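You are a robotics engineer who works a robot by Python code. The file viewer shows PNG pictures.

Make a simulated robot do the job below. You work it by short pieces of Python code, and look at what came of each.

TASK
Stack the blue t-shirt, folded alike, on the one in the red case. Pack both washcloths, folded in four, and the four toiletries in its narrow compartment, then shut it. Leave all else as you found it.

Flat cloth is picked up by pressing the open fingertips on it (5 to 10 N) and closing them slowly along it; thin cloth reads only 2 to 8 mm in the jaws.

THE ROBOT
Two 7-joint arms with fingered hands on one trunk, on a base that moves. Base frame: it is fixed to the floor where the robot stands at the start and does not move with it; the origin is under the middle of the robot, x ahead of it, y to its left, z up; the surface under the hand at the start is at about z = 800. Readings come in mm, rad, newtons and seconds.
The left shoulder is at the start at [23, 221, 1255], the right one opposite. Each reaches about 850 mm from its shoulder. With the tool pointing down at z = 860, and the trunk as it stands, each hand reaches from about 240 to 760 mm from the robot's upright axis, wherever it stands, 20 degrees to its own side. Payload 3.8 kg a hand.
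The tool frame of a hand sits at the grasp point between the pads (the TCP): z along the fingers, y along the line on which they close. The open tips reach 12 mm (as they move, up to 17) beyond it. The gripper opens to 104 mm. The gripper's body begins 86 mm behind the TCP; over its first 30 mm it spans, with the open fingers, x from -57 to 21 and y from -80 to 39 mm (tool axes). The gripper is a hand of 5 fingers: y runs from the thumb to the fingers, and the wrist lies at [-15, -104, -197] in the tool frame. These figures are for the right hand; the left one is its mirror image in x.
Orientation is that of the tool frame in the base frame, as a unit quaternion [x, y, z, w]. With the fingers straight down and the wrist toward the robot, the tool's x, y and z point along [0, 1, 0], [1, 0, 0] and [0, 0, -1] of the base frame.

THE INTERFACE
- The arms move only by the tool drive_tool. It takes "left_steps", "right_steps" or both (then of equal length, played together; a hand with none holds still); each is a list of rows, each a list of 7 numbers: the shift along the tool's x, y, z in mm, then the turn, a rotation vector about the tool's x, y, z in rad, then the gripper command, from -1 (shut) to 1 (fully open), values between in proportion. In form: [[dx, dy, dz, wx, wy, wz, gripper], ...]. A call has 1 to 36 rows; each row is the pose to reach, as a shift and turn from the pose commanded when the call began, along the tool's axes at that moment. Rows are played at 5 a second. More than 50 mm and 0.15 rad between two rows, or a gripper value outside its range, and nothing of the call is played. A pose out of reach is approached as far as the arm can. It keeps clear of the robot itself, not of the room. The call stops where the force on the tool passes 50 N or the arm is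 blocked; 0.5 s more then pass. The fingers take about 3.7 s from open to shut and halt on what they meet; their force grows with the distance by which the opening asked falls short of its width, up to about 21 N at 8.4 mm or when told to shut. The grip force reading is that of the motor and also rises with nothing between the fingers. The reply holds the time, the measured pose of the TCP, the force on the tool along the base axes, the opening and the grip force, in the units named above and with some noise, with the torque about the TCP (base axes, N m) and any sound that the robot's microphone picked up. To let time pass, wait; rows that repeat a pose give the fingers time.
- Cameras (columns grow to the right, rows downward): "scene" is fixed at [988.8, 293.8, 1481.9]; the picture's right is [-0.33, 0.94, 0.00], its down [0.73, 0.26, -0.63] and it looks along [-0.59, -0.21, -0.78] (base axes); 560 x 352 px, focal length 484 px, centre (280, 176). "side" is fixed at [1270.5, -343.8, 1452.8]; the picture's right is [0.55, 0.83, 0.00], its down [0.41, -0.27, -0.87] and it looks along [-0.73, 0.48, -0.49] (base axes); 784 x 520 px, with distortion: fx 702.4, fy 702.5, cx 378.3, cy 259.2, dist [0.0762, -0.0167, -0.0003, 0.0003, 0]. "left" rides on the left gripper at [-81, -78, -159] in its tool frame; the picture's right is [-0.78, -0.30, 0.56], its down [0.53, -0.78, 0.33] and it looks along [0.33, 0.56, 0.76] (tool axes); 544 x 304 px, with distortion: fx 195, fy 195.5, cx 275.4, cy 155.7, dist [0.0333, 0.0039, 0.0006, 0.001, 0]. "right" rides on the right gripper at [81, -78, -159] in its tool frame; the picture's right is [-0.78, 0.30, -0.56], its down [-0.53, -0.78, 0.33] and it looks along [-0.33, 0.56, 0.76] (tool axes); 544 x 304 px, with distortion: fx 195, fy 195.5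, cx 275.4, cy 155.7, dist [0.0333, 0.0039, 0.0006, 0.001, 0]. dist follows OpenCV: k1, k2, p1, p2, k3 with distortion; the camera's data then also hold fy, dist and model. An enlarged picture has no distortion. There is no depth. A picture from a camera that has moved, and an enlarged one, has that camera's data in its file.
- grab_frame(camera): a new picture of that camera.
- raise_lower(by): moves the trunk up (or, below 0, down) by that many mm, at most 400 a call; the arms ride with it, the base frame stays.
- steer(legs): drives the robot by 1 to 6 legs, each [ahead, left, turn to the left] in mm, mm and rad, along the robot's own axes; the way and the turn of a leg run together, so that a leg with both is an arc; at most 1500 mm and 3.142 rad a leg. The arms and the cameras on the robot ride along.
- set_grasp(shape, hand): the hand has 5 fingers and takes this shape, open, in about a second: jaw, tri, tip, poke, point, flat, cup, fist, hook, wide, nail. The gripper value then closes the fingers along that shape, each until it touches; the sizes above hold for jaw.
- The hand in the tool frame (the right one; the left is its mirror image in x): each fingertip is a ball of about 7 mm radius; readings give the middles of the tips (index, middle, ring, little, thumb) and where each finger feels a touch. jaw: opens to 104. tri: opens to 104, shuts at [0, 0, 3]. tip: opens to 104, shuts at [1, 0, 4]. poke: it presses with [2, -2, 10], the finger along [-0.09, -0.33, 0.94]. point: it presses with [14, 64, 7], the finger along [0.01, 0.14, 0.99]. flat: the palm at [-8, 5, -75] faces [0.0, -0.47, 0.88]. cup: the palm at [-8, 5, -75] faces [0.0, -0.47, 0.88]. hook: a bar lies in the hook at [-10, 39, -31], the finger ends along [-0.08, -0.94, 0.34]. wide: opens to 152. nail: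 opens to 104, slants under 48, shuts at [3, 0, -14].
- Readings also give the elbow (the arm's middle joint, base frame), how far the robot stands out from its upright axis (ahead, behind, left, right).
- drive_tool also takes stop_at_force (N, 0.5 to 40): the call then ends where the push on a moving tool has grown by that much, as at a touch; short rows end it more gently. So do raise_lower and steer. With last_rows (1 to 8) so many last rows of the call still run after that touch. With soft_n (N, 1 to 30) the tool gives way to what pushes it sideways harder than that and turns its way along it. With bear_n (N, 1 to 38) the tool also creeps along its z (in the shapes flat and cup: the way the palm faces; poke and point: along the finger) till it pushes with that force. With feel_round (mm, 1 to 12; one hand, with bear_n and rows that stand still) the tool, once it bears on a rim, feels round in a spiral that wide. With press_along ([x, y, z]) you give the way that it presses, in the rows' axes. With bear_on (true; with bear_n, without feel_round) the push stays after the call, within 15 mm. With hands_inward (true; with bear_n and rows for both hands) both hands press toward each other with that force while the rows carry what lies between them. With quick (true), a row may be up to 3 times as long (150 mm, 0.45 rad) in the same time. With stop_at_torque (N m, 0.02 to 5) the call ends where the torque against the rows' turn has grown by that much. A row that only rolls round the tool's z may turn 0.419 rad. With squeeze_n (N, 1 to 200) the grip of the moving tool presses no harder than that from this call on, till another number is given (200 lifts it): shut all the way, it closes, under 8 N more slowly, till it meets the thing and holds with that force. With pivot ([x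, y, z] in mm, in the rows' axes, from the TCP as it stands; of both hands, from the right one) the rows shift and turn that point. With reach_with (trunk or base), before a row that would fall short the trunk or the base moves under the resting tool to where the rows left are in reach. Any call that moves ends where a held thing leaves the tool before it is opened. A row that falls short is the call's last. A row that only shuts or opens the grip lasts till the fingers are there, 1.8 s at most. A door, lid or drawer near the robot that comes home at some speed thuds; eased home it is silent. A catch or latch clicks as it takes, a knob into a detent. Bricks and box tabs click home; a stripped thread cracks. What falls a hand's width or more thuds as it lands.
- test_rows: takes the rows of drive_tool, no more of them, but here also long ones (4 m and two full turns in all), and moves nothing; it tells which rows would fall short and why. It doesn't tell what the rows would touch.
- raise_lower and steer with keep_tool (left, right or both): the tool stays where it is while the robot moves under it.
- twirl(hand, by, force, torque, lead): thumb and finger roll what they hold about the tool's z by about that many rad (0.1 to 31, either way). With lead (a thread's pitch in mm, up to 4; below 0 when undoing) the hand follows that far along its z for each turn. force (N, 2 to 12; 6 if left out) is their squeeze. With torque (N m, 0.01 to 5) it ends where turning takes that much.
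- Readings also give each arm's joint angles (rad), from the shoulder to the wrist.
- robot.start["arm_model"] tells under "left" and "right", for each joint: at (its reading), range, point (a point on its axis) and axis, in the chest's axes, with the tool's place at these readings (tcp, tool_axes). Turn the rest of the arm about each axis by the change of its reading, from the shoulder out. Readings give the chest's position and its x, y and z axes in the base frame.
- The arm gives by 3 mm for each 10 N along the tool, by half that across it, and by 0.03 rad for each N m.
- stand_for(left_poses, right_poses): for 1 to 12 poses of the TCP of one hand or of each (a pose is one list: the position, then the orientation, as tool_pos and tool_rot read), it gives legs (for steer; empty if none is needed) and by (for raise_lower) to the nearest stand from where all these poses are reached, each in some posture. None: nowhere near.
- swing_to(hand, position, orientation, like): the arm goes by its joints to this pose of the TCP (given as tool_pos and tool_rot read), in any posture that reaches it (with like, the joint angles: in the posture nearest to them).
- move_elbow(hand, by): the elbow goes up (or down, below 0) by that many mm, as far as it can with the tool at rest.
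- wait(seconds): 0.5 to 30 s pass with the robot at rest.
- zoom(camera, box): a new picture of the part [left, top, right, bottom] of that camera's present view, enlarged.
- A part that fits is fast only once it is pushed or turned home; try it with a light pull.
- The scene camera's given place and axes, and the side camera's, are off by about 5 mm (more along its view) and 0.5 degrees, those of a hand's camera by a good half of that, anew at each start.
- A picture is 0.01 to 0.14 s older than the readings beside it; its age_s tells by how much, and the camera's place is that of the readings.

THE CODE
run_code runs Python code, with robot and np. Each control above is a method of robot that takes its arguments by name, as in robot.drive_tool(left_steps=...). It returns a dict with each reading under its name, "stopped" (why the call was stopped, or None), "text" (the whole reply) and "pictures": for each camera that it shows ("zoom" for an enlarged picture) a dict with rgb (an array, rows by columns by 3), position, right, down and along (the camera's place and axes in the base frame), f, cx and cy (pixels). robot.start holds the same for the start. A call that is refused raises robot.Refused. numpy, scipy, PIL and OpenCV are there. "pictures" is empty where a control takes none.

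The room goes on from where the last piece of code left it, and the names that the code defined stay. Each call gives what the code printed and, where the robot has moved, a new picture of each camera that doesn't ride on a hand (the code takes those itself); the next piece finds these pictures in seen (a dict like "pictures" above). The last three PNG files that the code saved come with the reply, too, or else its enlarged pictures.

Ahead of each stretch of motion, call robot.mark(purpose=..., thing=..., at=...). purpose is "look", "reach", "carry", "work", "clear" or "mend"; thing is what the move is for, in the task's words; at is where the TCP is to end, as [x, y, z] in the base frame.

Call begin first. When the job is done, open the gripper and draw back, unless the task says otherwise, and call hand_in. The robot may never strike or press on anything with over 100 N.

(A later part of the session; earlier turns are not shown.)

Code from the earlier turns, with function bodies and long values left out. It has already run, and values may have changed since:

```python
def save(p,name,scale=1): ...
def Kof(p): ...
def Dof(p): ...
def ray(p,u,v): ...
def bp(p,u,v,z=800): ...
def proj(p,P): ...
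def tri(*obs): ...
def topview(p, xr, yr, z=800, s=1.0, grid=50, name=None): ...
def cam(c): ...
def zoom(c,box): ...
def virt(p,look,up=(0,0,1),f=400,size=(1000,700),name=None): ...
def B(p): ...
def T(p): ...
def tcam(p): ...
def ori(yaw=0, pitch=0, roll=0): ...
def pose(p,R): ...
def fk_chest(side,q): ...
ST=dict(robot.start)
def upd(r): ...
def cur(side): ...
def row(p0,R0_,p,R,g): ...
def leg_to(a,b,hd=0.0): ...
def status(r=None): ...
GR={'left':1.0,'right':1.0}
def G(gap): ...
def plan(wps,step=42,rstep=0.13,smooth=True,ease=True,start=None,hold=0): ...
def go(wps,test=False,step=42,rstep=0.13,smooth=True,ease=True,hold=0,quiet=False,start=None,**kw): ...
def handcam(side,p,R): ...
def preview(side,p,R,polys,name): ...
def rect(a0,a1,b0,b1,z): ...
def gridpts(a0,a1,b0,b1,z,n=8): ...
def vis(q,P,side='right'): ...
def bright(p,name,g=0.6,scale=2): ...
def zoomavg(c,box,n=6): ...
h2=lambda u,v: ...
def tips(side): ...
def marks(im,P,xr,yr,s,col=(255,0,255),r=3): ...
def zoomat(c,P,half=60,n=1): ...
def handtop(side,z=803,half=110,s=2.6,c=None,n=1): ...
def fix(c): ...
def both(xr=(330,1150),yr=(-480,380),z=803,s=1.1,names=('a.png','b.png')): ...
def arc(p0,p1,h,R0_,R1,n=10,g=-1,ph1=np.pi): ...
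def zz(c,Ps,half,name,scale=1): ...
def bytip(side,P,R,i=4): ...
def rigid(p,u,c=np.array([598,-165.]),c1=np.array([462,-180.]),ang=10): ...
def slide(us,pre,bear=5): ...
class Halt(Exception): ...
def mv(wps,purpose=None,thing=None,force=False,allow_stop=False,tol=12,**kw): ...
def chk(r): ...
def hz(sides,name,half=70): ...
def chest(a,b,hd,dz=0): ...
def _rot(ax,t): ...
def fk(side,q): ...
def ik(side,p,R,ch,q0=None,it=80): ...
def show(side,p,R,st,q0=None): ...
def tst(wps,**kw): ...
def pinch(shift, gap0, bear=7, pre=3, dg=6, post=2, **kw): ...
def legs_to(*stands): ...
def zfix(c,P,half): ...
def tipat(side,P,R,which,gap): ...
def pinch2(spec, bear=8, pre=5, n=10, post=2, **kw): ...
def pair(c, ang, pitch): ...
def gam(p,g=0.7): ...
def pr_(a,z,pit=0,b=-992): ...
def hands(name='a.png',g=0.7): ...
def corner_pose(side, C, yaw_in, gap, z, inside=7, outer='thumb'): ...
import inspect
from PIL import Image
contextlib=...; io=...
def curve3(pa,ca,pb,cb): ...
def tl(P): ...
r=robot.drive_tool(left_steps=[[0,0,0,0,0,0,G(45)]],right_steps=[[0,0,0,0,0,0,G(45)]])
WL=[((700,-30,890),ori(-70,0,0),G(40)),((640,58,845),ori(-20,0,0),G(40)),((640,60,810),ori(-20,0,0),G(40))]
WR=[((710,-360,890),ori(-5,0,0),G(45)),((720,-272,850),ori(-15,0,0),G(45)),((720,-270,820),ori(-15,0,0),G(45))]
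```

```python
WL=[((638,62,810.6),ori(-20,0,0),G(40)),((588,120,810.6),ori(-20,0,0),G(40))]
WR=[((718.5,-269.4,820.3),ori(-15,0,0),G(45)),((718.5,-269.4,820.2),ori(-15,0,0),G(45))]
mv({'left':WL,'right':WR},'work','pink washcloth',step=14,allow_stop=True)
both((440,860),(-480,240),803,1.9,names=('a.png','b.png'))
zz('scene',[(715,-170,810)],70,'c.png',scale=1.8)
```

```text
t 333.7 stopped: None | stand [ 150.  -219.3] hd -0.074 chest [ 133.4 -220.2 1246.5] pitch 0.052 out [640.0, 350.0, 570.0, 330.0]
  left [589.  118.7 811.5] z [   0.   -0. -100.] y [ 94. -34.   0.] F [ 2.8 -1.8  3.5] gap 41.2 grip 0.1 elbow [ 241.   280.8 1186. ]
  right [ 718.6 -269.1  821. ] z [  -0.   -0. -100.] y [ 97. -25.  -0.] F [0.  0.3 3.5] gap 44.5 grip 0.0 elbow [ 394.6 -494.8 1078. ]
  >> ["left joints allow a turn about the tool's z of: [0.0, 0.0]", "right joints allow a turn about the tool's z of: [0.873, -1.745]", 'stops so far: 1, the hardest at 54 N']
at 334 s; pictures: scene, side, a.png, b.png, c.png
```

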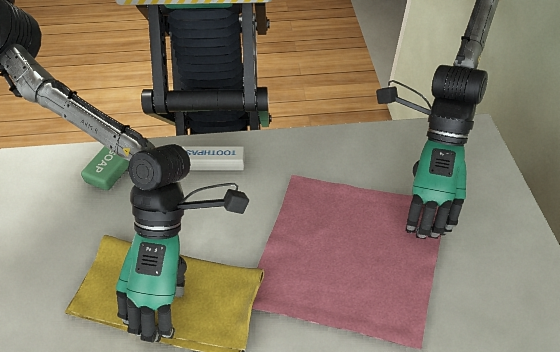

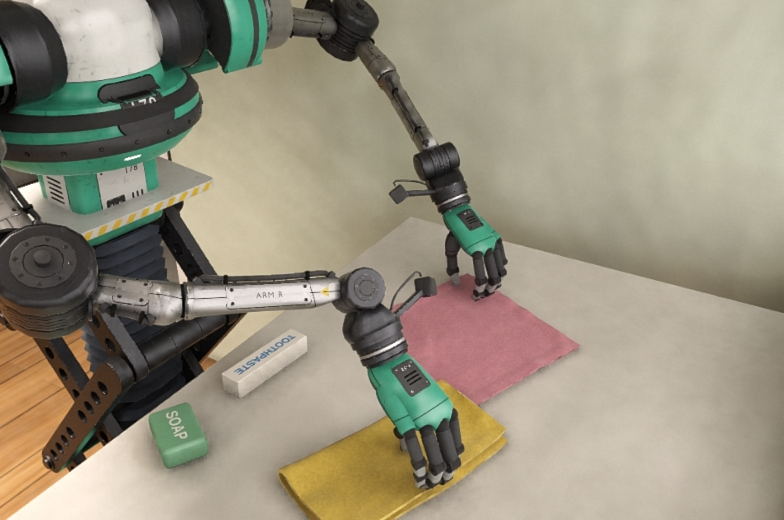

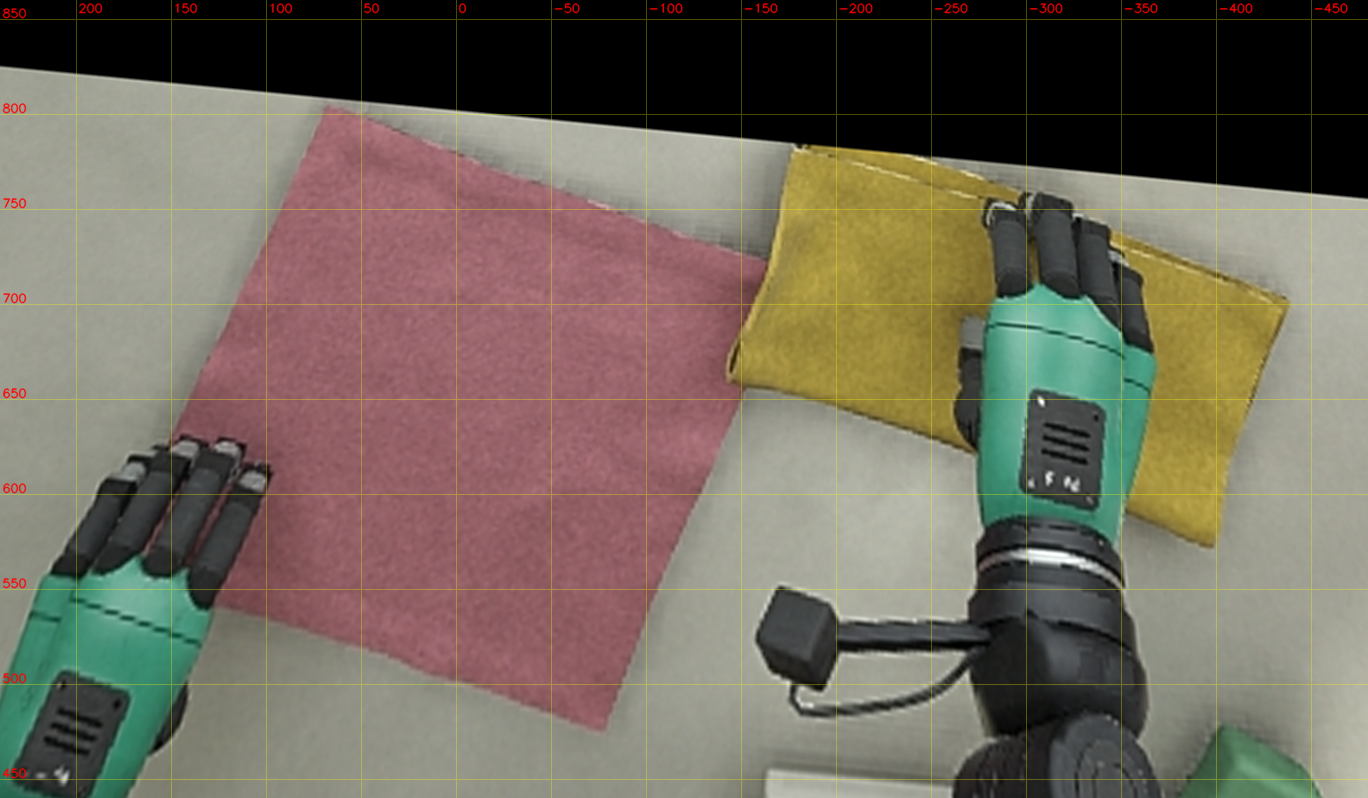

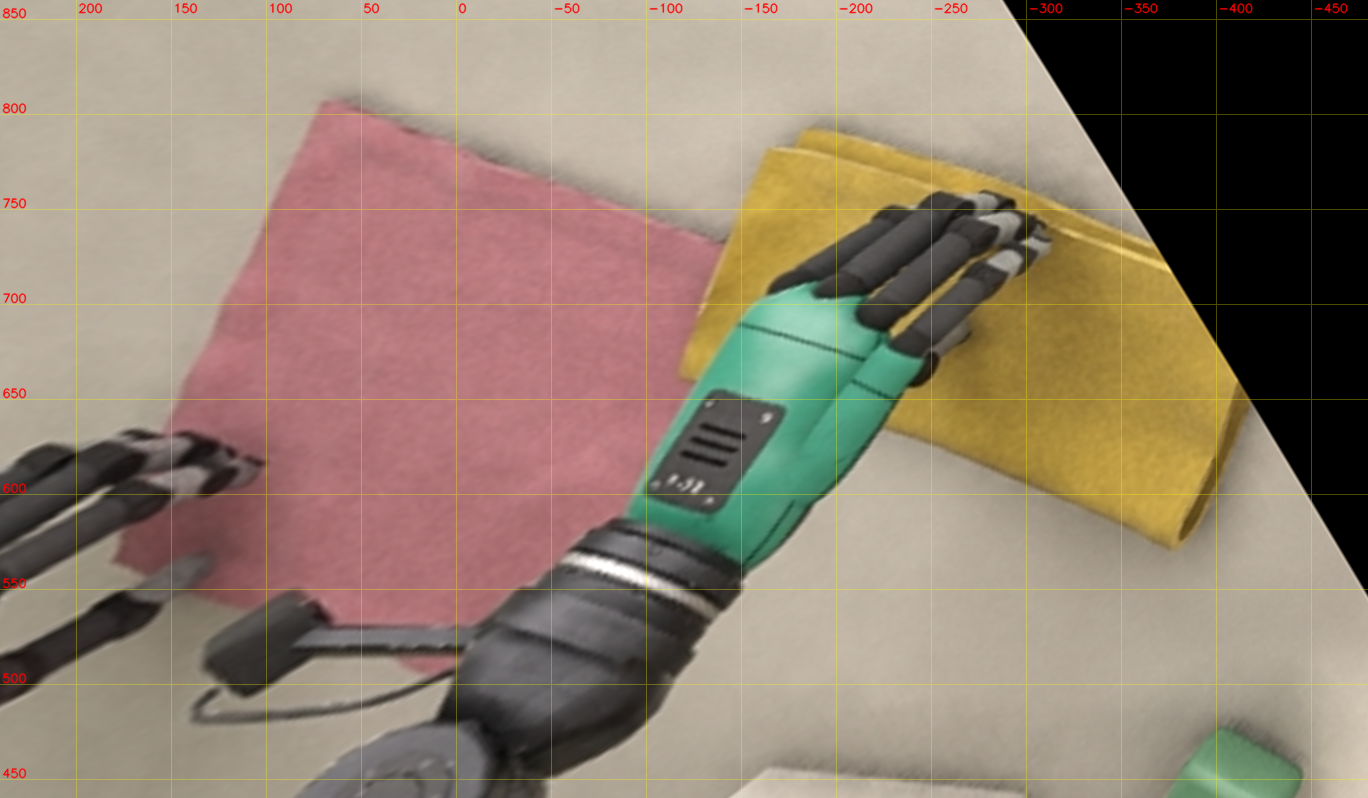

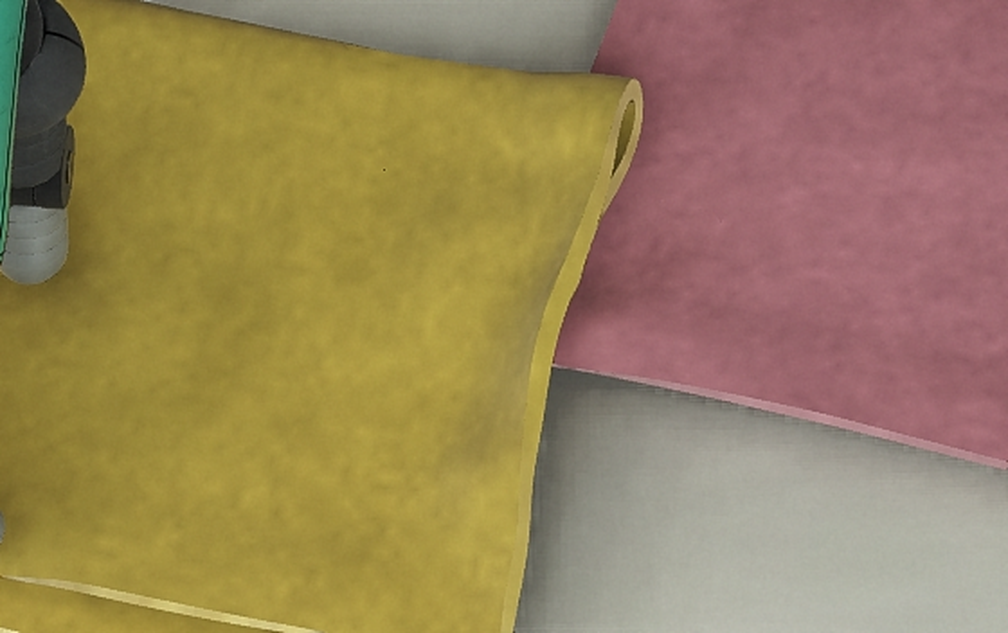

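```python
d70=np.array([np.cos(np.radians(70)),np.sin(np.radians(70)),0])
pY=np.array([641,-415+8,825.])+d70*25
WR=[((712,-280,860),ori(-5,0,0),G(45)),((660,-370,862),ori(55,4,0),G(45)),(pY+[0,0,12],ori(70,7,0),G(45)),(pY,ori(70,7,0),G(45))]
WL=[((589,119,845),ori(-22,0,0),G(40)),((586,110,865),ori(-35,0,0),G(34)),((585,105,872),ori(-40,0,0),G(30)),((585,104,873),ori(-42,0,0),G(30))]
tst({'left':WL,'right':WR})
mv({'left':WL,'right':WR},'reach','yellow washcloth',step=26,allow_stop=True)
print(tips('right'))
Image.fromarray(handtop('right',806,85,5)).save('a.png')
both((500,820),(-500,-100),808,3,names=('b.png','c.png'))
```

```text
13 rows; every row is in reach
t 337.5 stopped: None | stand [ 150.  -219.3] hd -0.074 chest [ 134.3 -219.8 1246.4] pitch 0.053 out [580.0, 350.0, 570.0, 480.0]
  left [584.5 105.3 870.5] z [  -0.    0. -100.] y [ 75. -67.  -0.] F [ 0.9 -0.1 -0.6] gap 30.2 grip 0.0 elbow [ 240.1  285.5 1215.8]
  right [ 648.3 -384.1  822.5] z [  4.  11. -99.] y [35. 93. 12.] F [ 0.4 -0.4 -0.1] gap 43.7 grip 0.1 elbow [ 333.2 -637.  1111.1]
  >> ["left joints allow a turn about the tool's z of: [2.793, 0.0]", "right joints allow a turn about the tool's z of: [0.349, -1.396]", 'stops so far: 1, the hardest at 54 N']
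[[ 653.2 -354.3  822.2]
 [ 669.4 -359.7  822. ]
 [ 684.8 -366.   824.8]
 [ 699.9 -371.   838.7]
 [ 637.8 -411.7  816.2]]
at 338 s; pictures: scene, side, a.png, b.png, c.png
```

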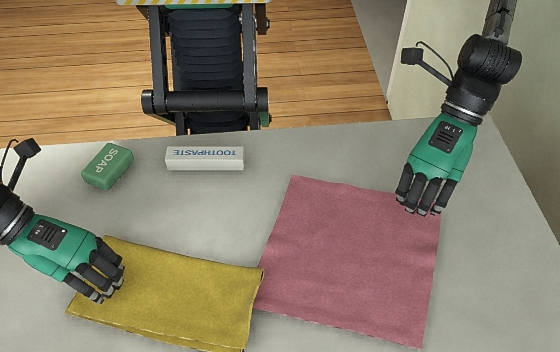

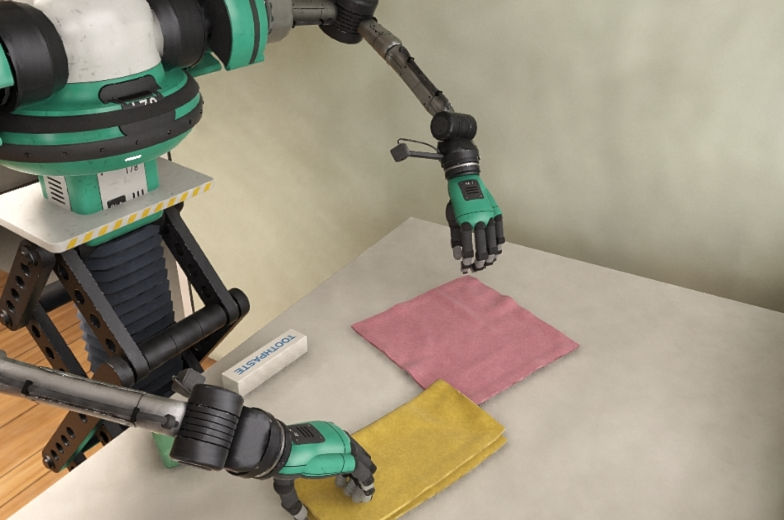

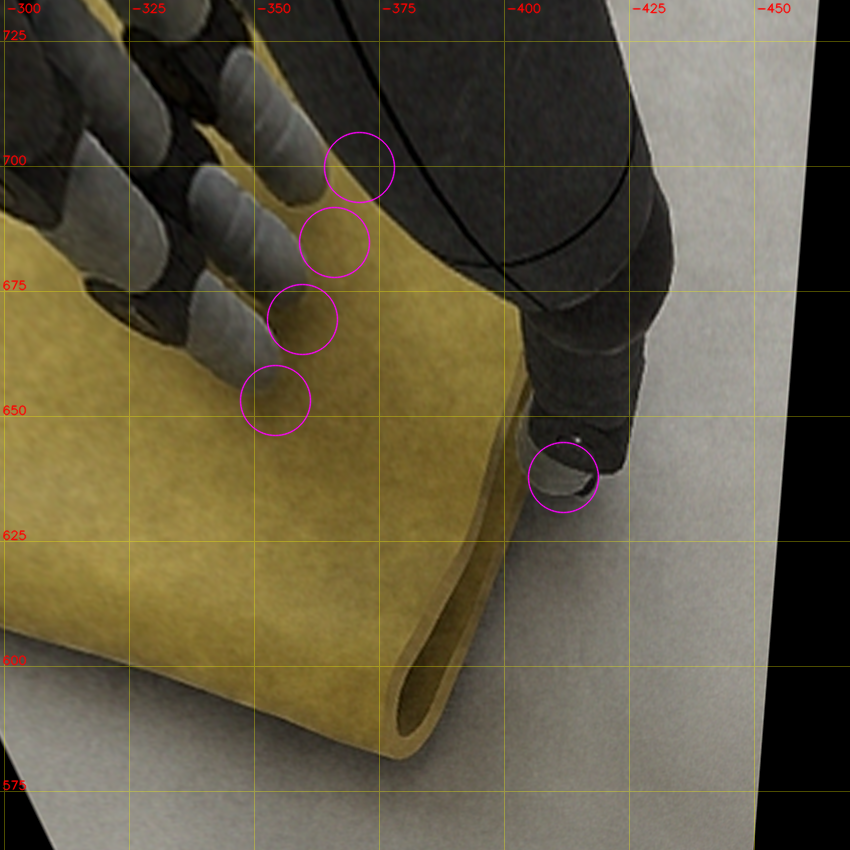

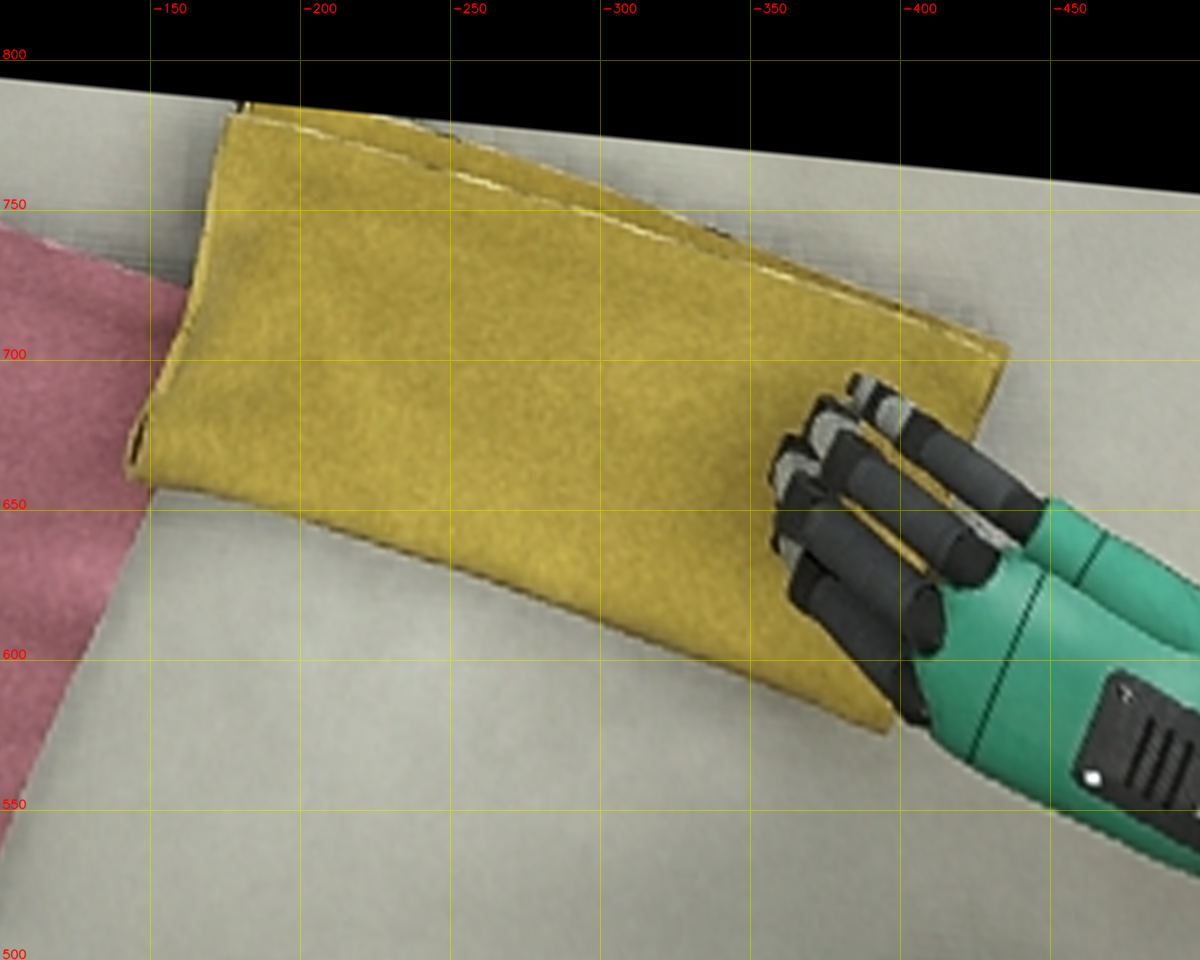

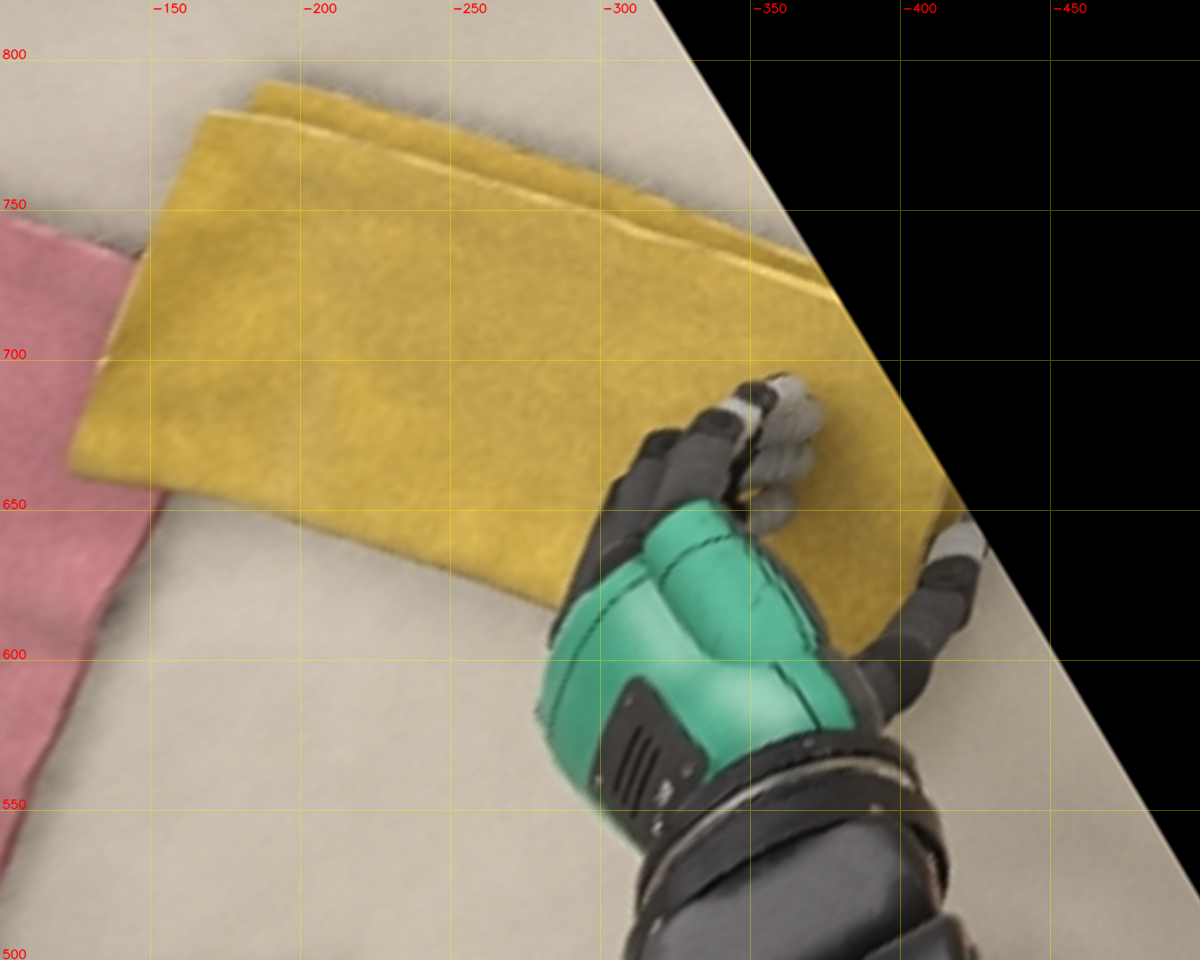

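```python
pinch2({'right':(44,14,3)},bear=8,pre=4,n=7,post=3)
print(tips('right'))
hz(['right'],'a.png',80)
zz('side',[(660,-370,815)],80,'b.png',scale=1.2)
zz('scene',[(660,-370,815)],90,'c.png',scale=1.8)
```

```text
t 340.8 stopped: None | stand [ 150.  -219.3] hd -0.074 chest [ 133.2 -219.8 1246. ] pitch 0.052 out [580.0, 350.0, 570.0, 470.0]
  left [583.  105.6 870.7] z [  -0.    0. -100.] y [ 75. -67.  -0.] F [ 0.9  0.  -0.7] gap 30.2 grip 0.1 elbow [ 239.3  285.9 1216.1]
  right [ 655.  -369.9  817.9] z [  6.  17. -98.] y [35. 92. 18.] F [ 0.3 -2.6  9.5] gap 11.4 grip 20.9 elbow [ 335.2 -627.9 1099. ]
  >> ['left_mean force: [0.87, 0.44, -0.48]', 'right_mean force: [0.52, -2.28, 8.31]']
[[ 655.3 -354.8  816.6]
 [ 669.8 -362.2  817.3]
 [ 683.9 -372.2  818.2]
 [ 697.3 -377.9  831.3]
 [ 651.2 -373.5  816.4]]
at 341 s; pictures: scene, side, a.png, b.png, c.png
```

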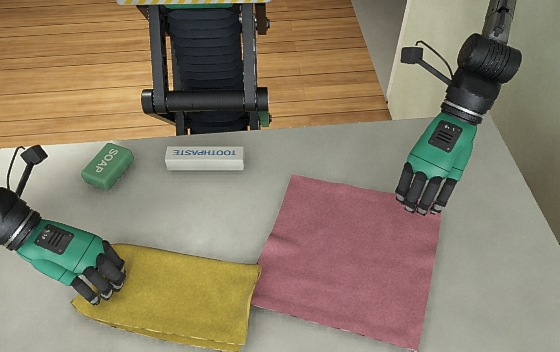

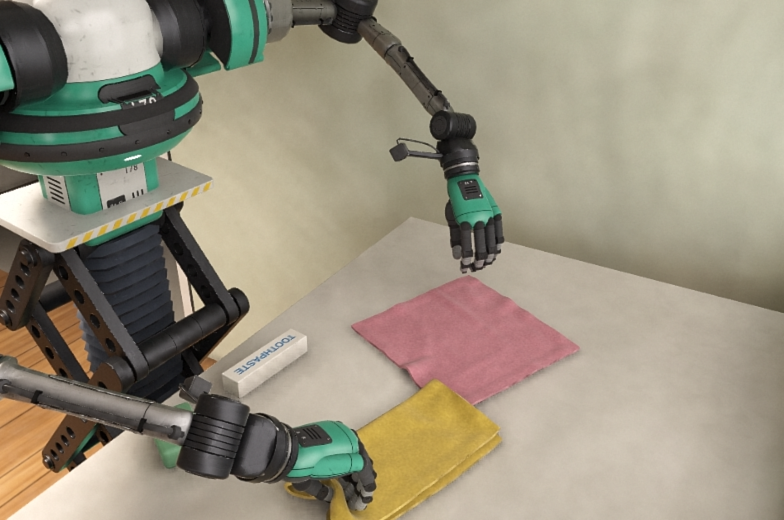

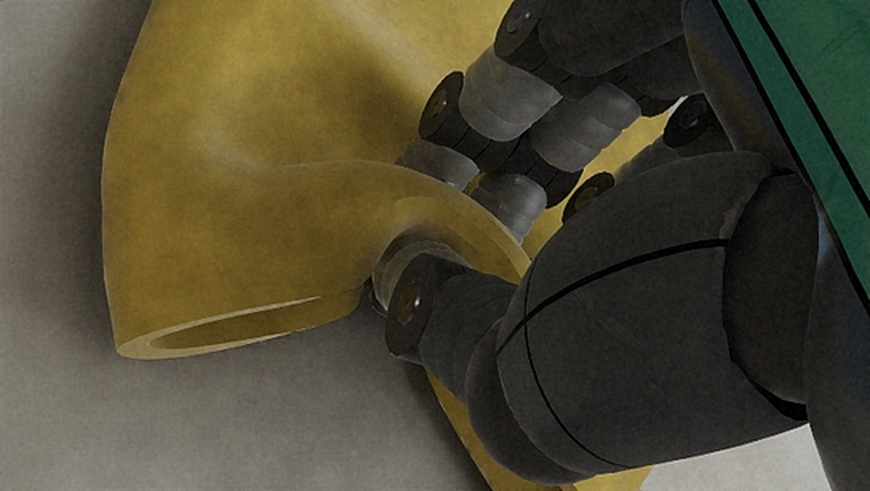

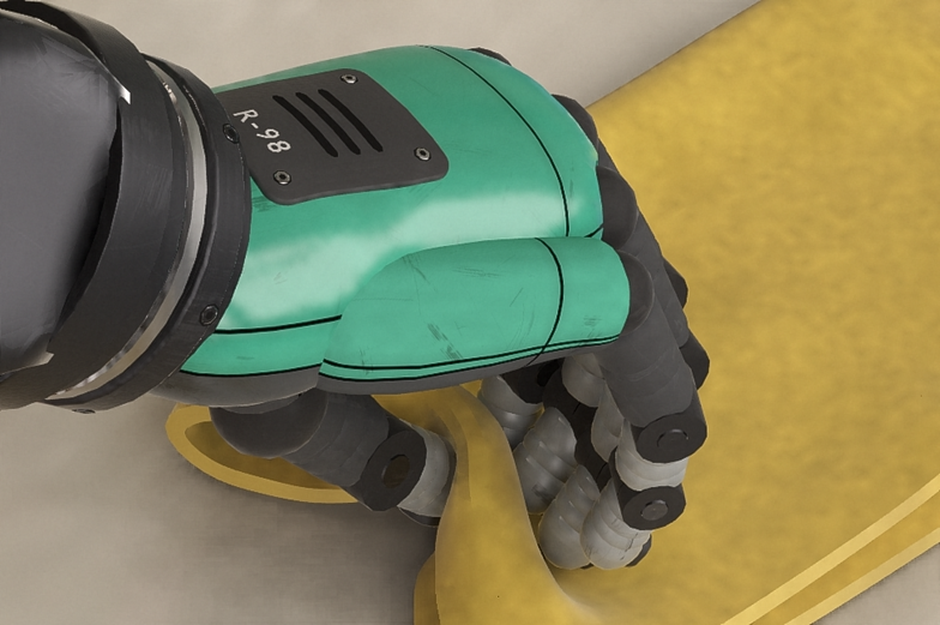

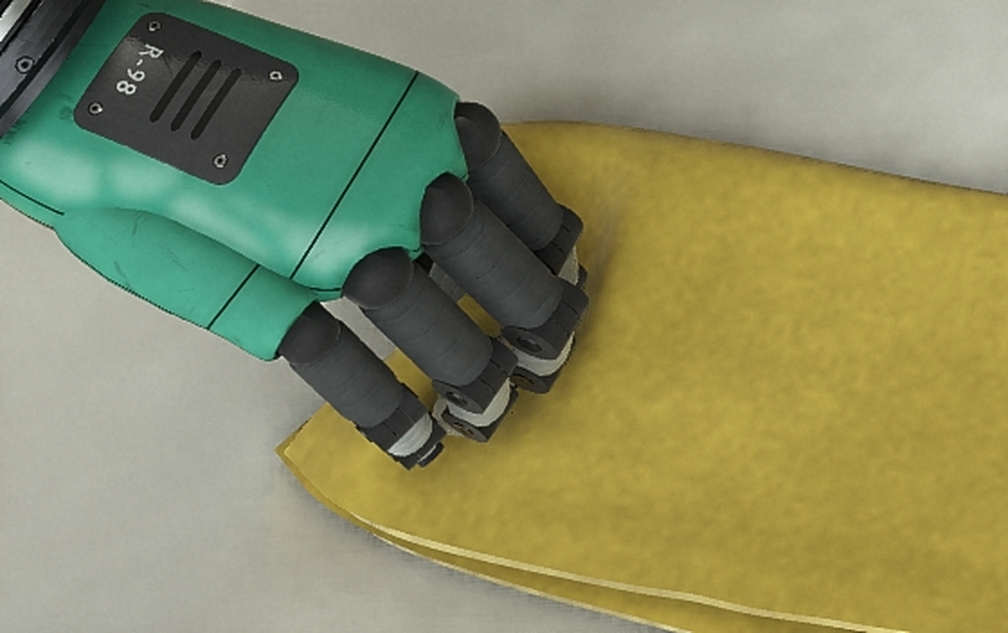

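```python
both((540,820),(-480,-100),810,3,names=('b.png','c.png'))
```

```text
at 341 s; pictures: b.png, c.png
```

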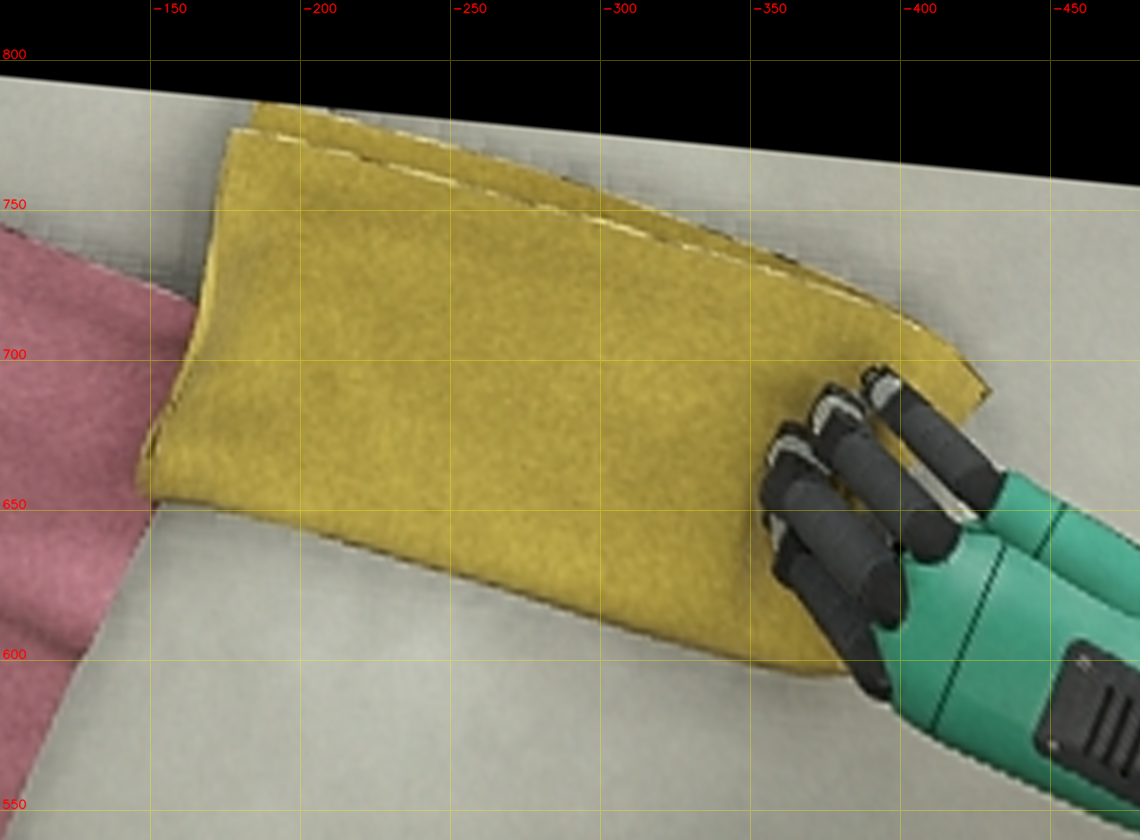

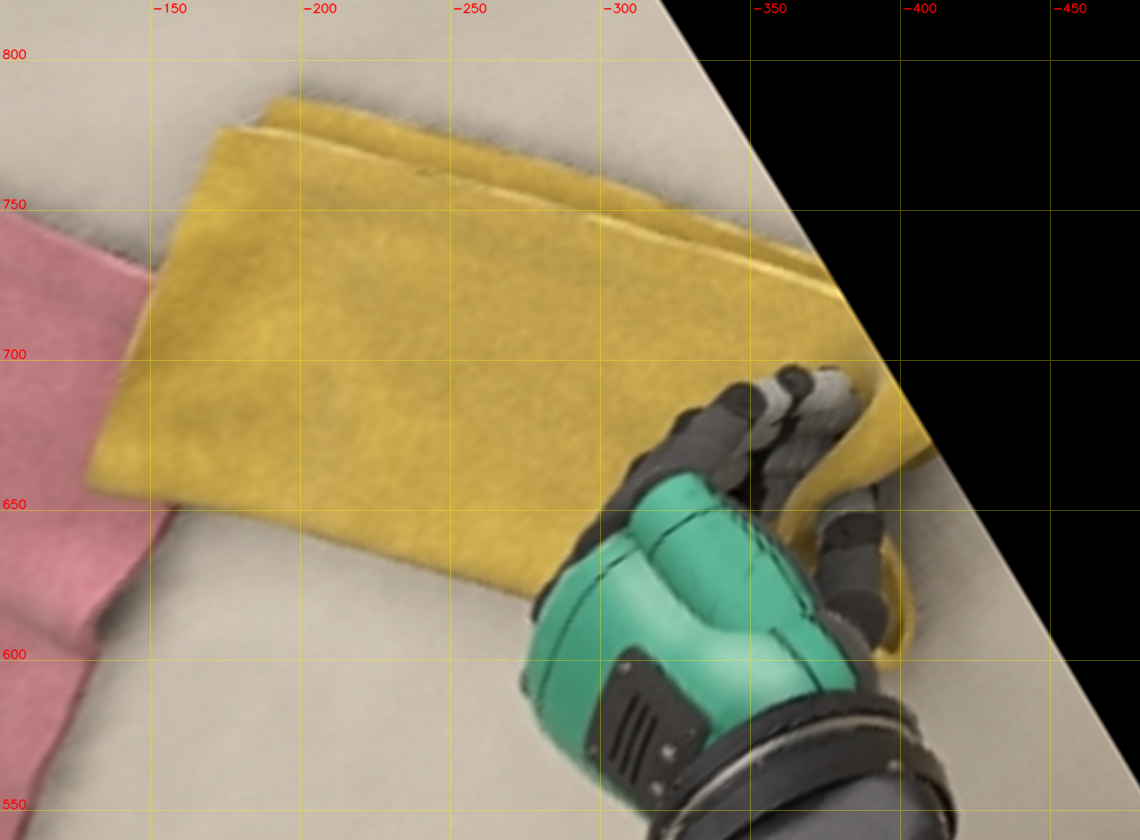

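```python
p0,R0=cur('right'); dY=np.array([0.288,0.957,0]); p1=np.array([703,-209,846.])
def foldpath(p0,p1,h,yaw0,yaw1,pit0,pit1,roll0=0,roll1=0,n=8,g=-1):
    W=[]
    for s in np.linspace(0,1,n+1)[1:]:
        ph=np.pi*s; t=(1-np.cos(ph))/2
        P=p0*(1-t)+p1*t+np.array([0,0,h*np.sin(ph)])
        W.append((P,ori(yaw0+(yaw1-yaw0)*s,pit0+(pit1-pit0)*s,roll0+(roll1-roll0)*s),g))
    return W
for pit in (-20,-30,-40,-50,-60):
  for ro in (0,-20):
    f=io.StringIO()
    with contextlib.redirect_stdout(f): tst({'right':foldpath(p0+[0,0,5],p1,62,70,73,10,pit,0,ro)+[(p1+dY*60,ori(73,pit,ro),G(45))]})
    print(pit,ro,f.getvalue()[:170].strip())
print(ori(73,0,-20)[:,2])
```

```text
-20 0 17 rows; right hand would fall short: row 7, 8, 9, 10, 11, 12, 13, 14, 15, 16, 17 (row 7: the arm is stretched; short by 4.0 mm and 0.122 rad; the last pose is in reach w
-20 -20 17 rows; right hand would fall short: row 7, 8, 9, 10, 11, 12, 13, 16, 17 (row 7: the arm is stretched; short by 3.0 mm and 0.105 rad; the last pose is in reach with the
-30 0 18 rows; right hand would fall short: row 7, 8, 9, 10, 11, 12, 13, 14, 15, 16, 17, 18 (row 7: the arm is stretched; short by 2.0 mm and 0.07 rad; the last pose is in reac
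-30 -20 18 rows; right hand would fall short: row 8, 9, 10, 11, 18 (row 8: the arm is stretched; short by 5.0 mm and 0.157 rad; the last pose is in reach with the trunk moved by
-40 0 18 rows; right hand would fall short: row 7, 8, 9, 10, 11, 12, 14, 15, 16, 17, 18 (row 7: the arm is stretched; short by 2.0 mm and 0.087 rad; the last pose is in reach w
-40 -20 19 rows; right hand would fall short: row 8, 9, 10, 11 (row 8: the arm is stretched; short by 4.0 mm and 0.122 rad; another posture of the arm reaches the last pose; with
-50 0 19 rows; right hand would fall short: row 7, 8, 9, 10, 11, 18, 19 (row 7: the arm is stretched; short by 2.0 mm and 0.07 rad; the last pose is in reach with the trunk mov
-50 -20 20 rows; right hand would fall short: row 8, 9, 10, 11 (row 8: the arm is stretched; short by 4.0 mm and 0.122 rad; another posture of the arm reaches the last pose; with
-60 0 21 rows; right hand would fall short: row 8, 9, 10, 11, 20, 21 (row 8: the arm is stretched; short by 4.0 mm and 0.122 rad; the last pose is in reach with the trunk moved
-60 -20 21 rows; right hand would fall short: row 8, 9, 10, 11 (row 8: the arm is stretched; short by 3.0 mm and 0.105 rad; another posture of the arm reaches the last pose; with
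[ 0.1  0.4 -0.9]
at 341 s; pictures: scene, side
```

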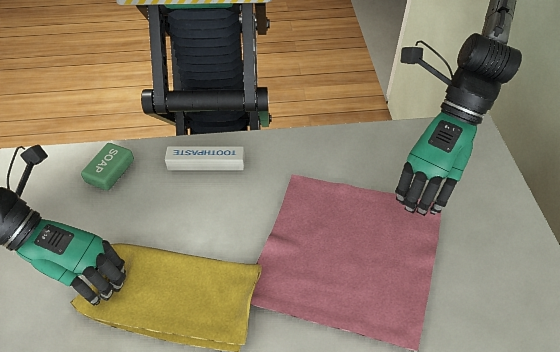

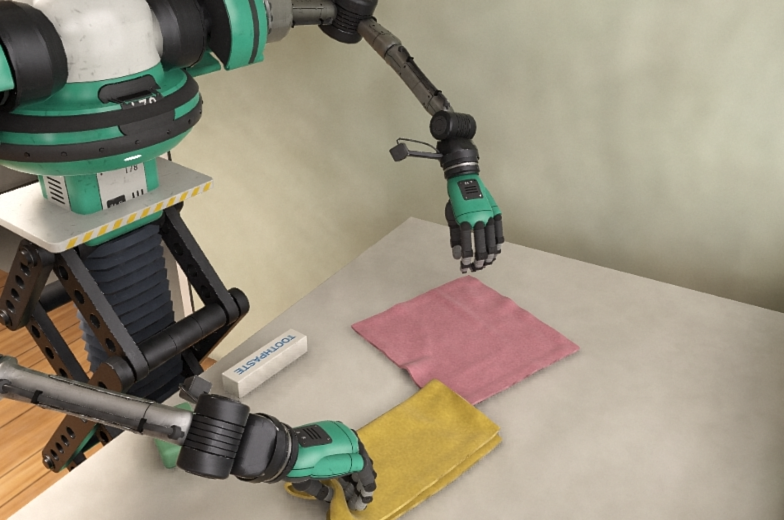

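```python
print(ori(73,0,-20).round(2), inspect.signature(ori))
mv({'right':[(p0+dY*4+[0,0,26],ori(70,8,0),-1)]},'work','yellow washcloth',step=12,allow_stop=True)
assert not ST['stopped']
robot.mark(purpose='work',thing='yellow washcloth',at=list(map(float,B(cur('right')[0]))))
r=robot.steer(legs=legs_to((150,-150,2)),keep_tool='both'); upd(r); status()
pc,Rc=cur('right')
def foldpath2(p0,p1,h,yaw0,yaw1,pit0,pit1,roll0=0,roll1=0,n=8,g=-1,s0=0.0):
    W=[]
    for s in np.linspace(s0,1,n+1)[1:]:
        ph=np.pi*s; t=(1-np.cos(ph))/2; q=(s-s0)/(1-s0)
        W.append((p0*(1-t)+p1*t+np.array([0,0,h*np.sin(ph)]),ori(yaw0+(yaw1-yaw0)*q,pit0+(pit1-pit0)*q,roll0+(roll1-roll0)*q),g))
    return W
for pit in (-25,-35,-45,-60):
    f=io.StringIO()
    with contextlib.redirect_stdout(f): tst({'right':foldpath2(p0,p1,62,70,73,8,pit,s0=0.12)+[(p1+dY*60,ori(73,pit,0),G(45))]})
    print(pit,f.getvalue()[:170].strip())
hz(['right'],'a.png',100)
```

```text
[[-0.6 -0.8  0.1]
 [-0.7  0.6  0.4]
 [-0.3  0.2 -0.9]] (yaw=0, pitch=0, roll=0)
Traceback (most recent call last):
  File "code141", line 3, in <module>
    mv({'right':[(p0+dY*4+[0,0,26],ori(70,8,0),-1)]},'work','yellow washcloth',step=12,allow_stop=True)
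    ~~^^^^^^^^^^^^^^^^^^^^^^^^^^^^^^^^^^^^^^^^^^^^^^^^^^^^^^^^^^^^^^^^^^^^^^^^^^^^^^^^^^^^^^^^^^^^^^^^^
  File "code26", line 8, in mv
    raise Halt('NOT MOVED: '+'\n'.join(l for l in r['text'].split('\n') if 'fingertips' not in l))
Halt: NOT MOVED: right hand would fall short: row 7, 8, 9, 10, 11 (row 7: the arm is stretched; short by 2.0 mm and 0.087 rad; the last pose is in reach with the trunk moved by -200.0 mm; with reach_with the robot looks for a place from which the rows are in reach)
at 341 s; pictures: scene, side
```

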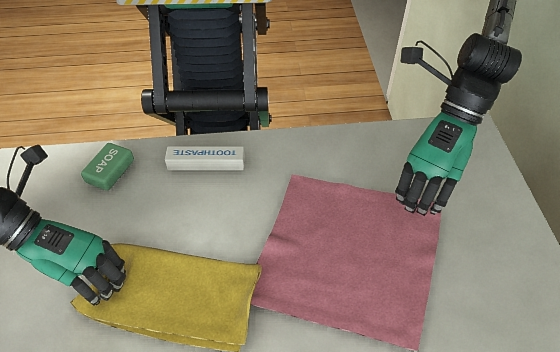

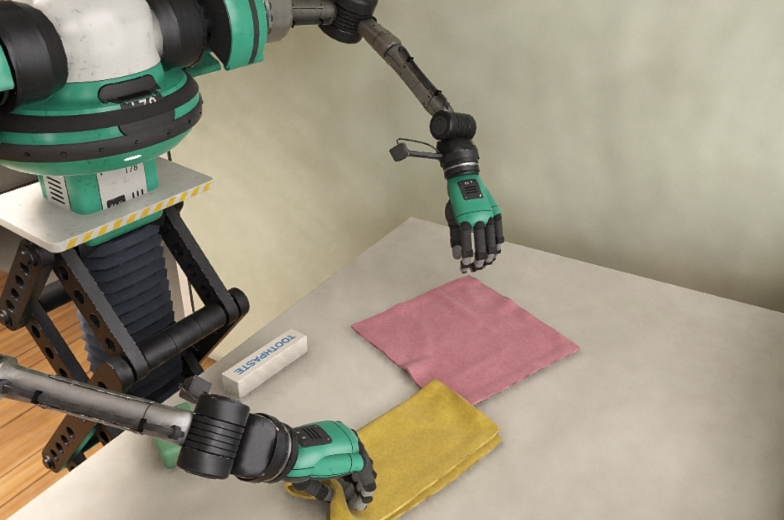

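```python
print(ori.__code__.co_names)
R0=np.array([[0,1,0],[1,0,0],[0,0,-1.]])
print(ori(73,0,-20).round(2)); print(ori(70,10,0).round(2)); print(cur('right')[1].round(2))
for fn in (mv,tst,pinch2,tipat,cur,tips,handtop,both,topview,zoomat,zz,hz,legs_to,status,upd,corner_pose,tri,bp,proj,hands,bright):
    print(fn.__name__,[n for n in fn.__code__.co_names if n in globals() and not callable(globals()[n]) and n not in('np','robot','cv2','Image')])
def foldpath2(p0,p1,h,yaw0,yaw1,pit0,pit1,roll0=0,roll1=0,n=8,g=-1,s0=0.0):
    W=[]
    for s in np.linspace(s0,1,n+1)[1:]:
        ph=np.pi*s; t=(1-np.cos(ph))/2; q=(s-s0)/(1-s0)
        W.append((p0*(1-t)+p1*t+np.array([0,0,h*np.sin(ph)]),ori(yaw0+(yaw1-yaw0)*q,pit0+(pit1-pit0)*q,roll0+(roll1-roll0)*q),g))
    return W
def tq(w,n=170):
    f=io.StringIO()
    with contextlib.redirect_stdout(f): tst(w)
    return f.getvalue()[:n].strip()
for pit in (-20,-30,-40,-50):
  for ro in (0,-15):
    print(pit,ro,tq({'right':foldpath2(p0+[0,0,5],p1,62,70,73,10,pit,0,ro)+[(p1+dY*60,ori(73,pit,ro),G(45))]}))
```

```text
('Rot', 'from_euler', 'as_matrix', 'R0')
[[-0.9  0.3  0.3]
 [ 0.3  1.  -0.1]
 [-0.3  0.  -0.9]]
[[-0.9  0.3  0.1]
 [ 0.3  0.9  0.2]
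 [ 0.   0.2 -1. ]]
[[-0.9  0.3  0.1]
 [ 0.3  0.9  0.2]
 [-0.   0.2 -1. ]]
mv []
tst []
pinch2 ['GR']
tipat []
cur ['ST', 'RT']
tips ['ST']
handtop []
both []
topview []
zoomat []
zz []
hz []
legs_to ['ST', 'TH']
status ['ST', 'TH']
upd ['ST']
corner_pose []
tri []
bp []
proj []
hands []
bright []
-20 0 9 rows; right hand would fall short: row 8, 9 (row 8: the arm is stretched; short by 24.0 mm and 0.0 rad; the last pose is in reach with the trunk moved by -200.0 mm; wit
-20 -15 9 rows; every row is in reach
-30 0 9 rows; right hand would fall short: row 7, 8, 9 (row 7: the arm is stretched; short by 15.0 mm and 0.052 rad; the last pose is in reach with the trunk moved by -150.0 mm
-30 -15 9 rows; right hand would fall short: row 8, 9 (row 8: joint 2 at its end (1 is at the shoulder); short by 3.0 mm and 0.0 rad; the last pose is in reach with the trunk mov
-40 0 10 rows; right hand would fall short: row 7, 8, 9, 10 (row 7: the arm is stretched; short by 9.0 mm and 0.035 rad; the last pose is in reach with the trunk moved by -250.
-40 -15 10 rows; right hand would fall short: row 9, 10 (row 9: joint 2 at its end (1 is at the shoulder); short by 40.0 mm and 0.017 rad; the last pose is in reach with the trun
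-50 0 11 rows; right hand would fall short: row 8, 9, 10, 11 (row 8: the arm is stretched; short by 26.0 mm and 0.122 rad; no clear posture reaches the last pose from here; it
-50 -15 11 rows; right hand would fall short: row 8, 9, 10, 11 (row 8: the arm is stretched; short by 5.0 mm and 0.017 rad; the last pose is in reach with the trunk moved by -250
at 341 s; pictures: scene, side
```

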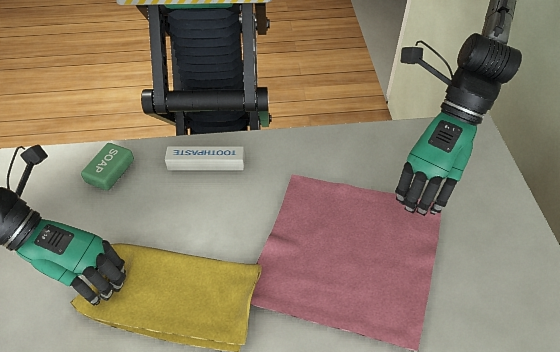

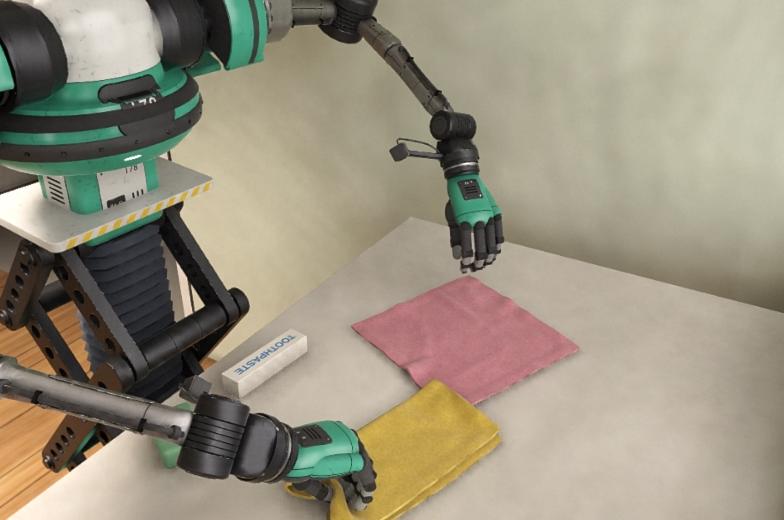

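```python
mv({'right':[(p0+dY*5+[0,0,28],ori(70,8,0),-1)]},'work','yellow washcloth',step=12,allow_stop=True)
assert not ST['stopped']
robot.mark(purpose='work',thing='yellow washcloth',at=list(map(float,B(cur('right')[0]))))
r=robot.steer(legs=legs_to((150,-140,2)),keep_tool='both'); upd(r); status()
for pit in (-25,-35,-45,-60):
  for ro in (0,-8):
    print(pit,ro,tq({'right':foldpath2(p0,p1,62,70,73,8,pit,0,ro,s0=0.12)+[(p1+dY*60,ori(73,pit+10,ro),G(45))]}))
hz(['right'],'a.png',100)
```

```text
t 342.1 stopped: None | stand [ 150.  -219.3] hd -0.074 chest [ 134.5 -219.9 1246. ] pitch 0.053 out [580.0, 350.0, 570.0, 470.0]
  left [584.2 105.8 870.4] z [  -0.    0. -100.] y [ 75. -67.  -0.] F [ 0.8 -0.  -0.5] gap 30.2 grip 0.2 elbow [ 239.3  285.9 1216.1]
  right [ 655.1 -365.2  841.3] z [  4.  12. -99.] y [34. 93. 13.] F [ 0.2 -0.6 -0.1] gap 5.5 grip 20.8 elbow [ 341.1 -632.  1113. ]
  >> ["right joints allow a turn about the tool's z of: [0.349, -1.396]", 'stops so far: 1, the hardest at 54 N']
t 344.5 stopped: None | stand [ 148.1 -143.7] hd 0.034 chest [ 134.9 -144.5 1246. ] pitch 0.053 out [560.0, 360.0, 560.0, 520.0]
  left [584.7 103.  870.2] z [  -1.    0. -100.] y [ 75. -67.  -1.] F [ 0.9 -0.1 -0.5] gap 30.2 grip 0.0 elbow [ 236.4  341.3 1134.2]
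  right [ 656.1 -368.4  840.8] z [  4.  13. -99.] y [34. 93. 14.] F [ 0.6 -0.5  0. ] gap 5.3 grip 20.1 elbow [ 330.5 -590.7 1132.1]
-25 0 8 rows; every row is in reach
-25 -8 8 rows; every row is in reach
-35 0 9 rows; every row is in reach
-35 -8 9 rows; every row is in reach
-45 0 10 rows; right hand would fall short: row 9, 10 (row 9: the arm is stretched; short by 13.0 mm and 0.035 rad; the last pose is in reach with the trunk moved by -150.0 mm;
-45 -8 10 rows; every row is in reach
-60 0 12 rows; right hand would fall short: row 9, 10, 11, 12 (row 9: the arm is stretched; short by 12.0 mm and 0.087 rad; the last pose is in reach with the trunk moved by -2
-60 -8 12 rows; right hand would fall short: row 10, 11, 12 (row 10: the arm is stretched; short by 13.0 mm and 0.07 rad; the last pose is in reach with the trunk moved by -200.
at 344 s; pictures: scene, side, a.png
```

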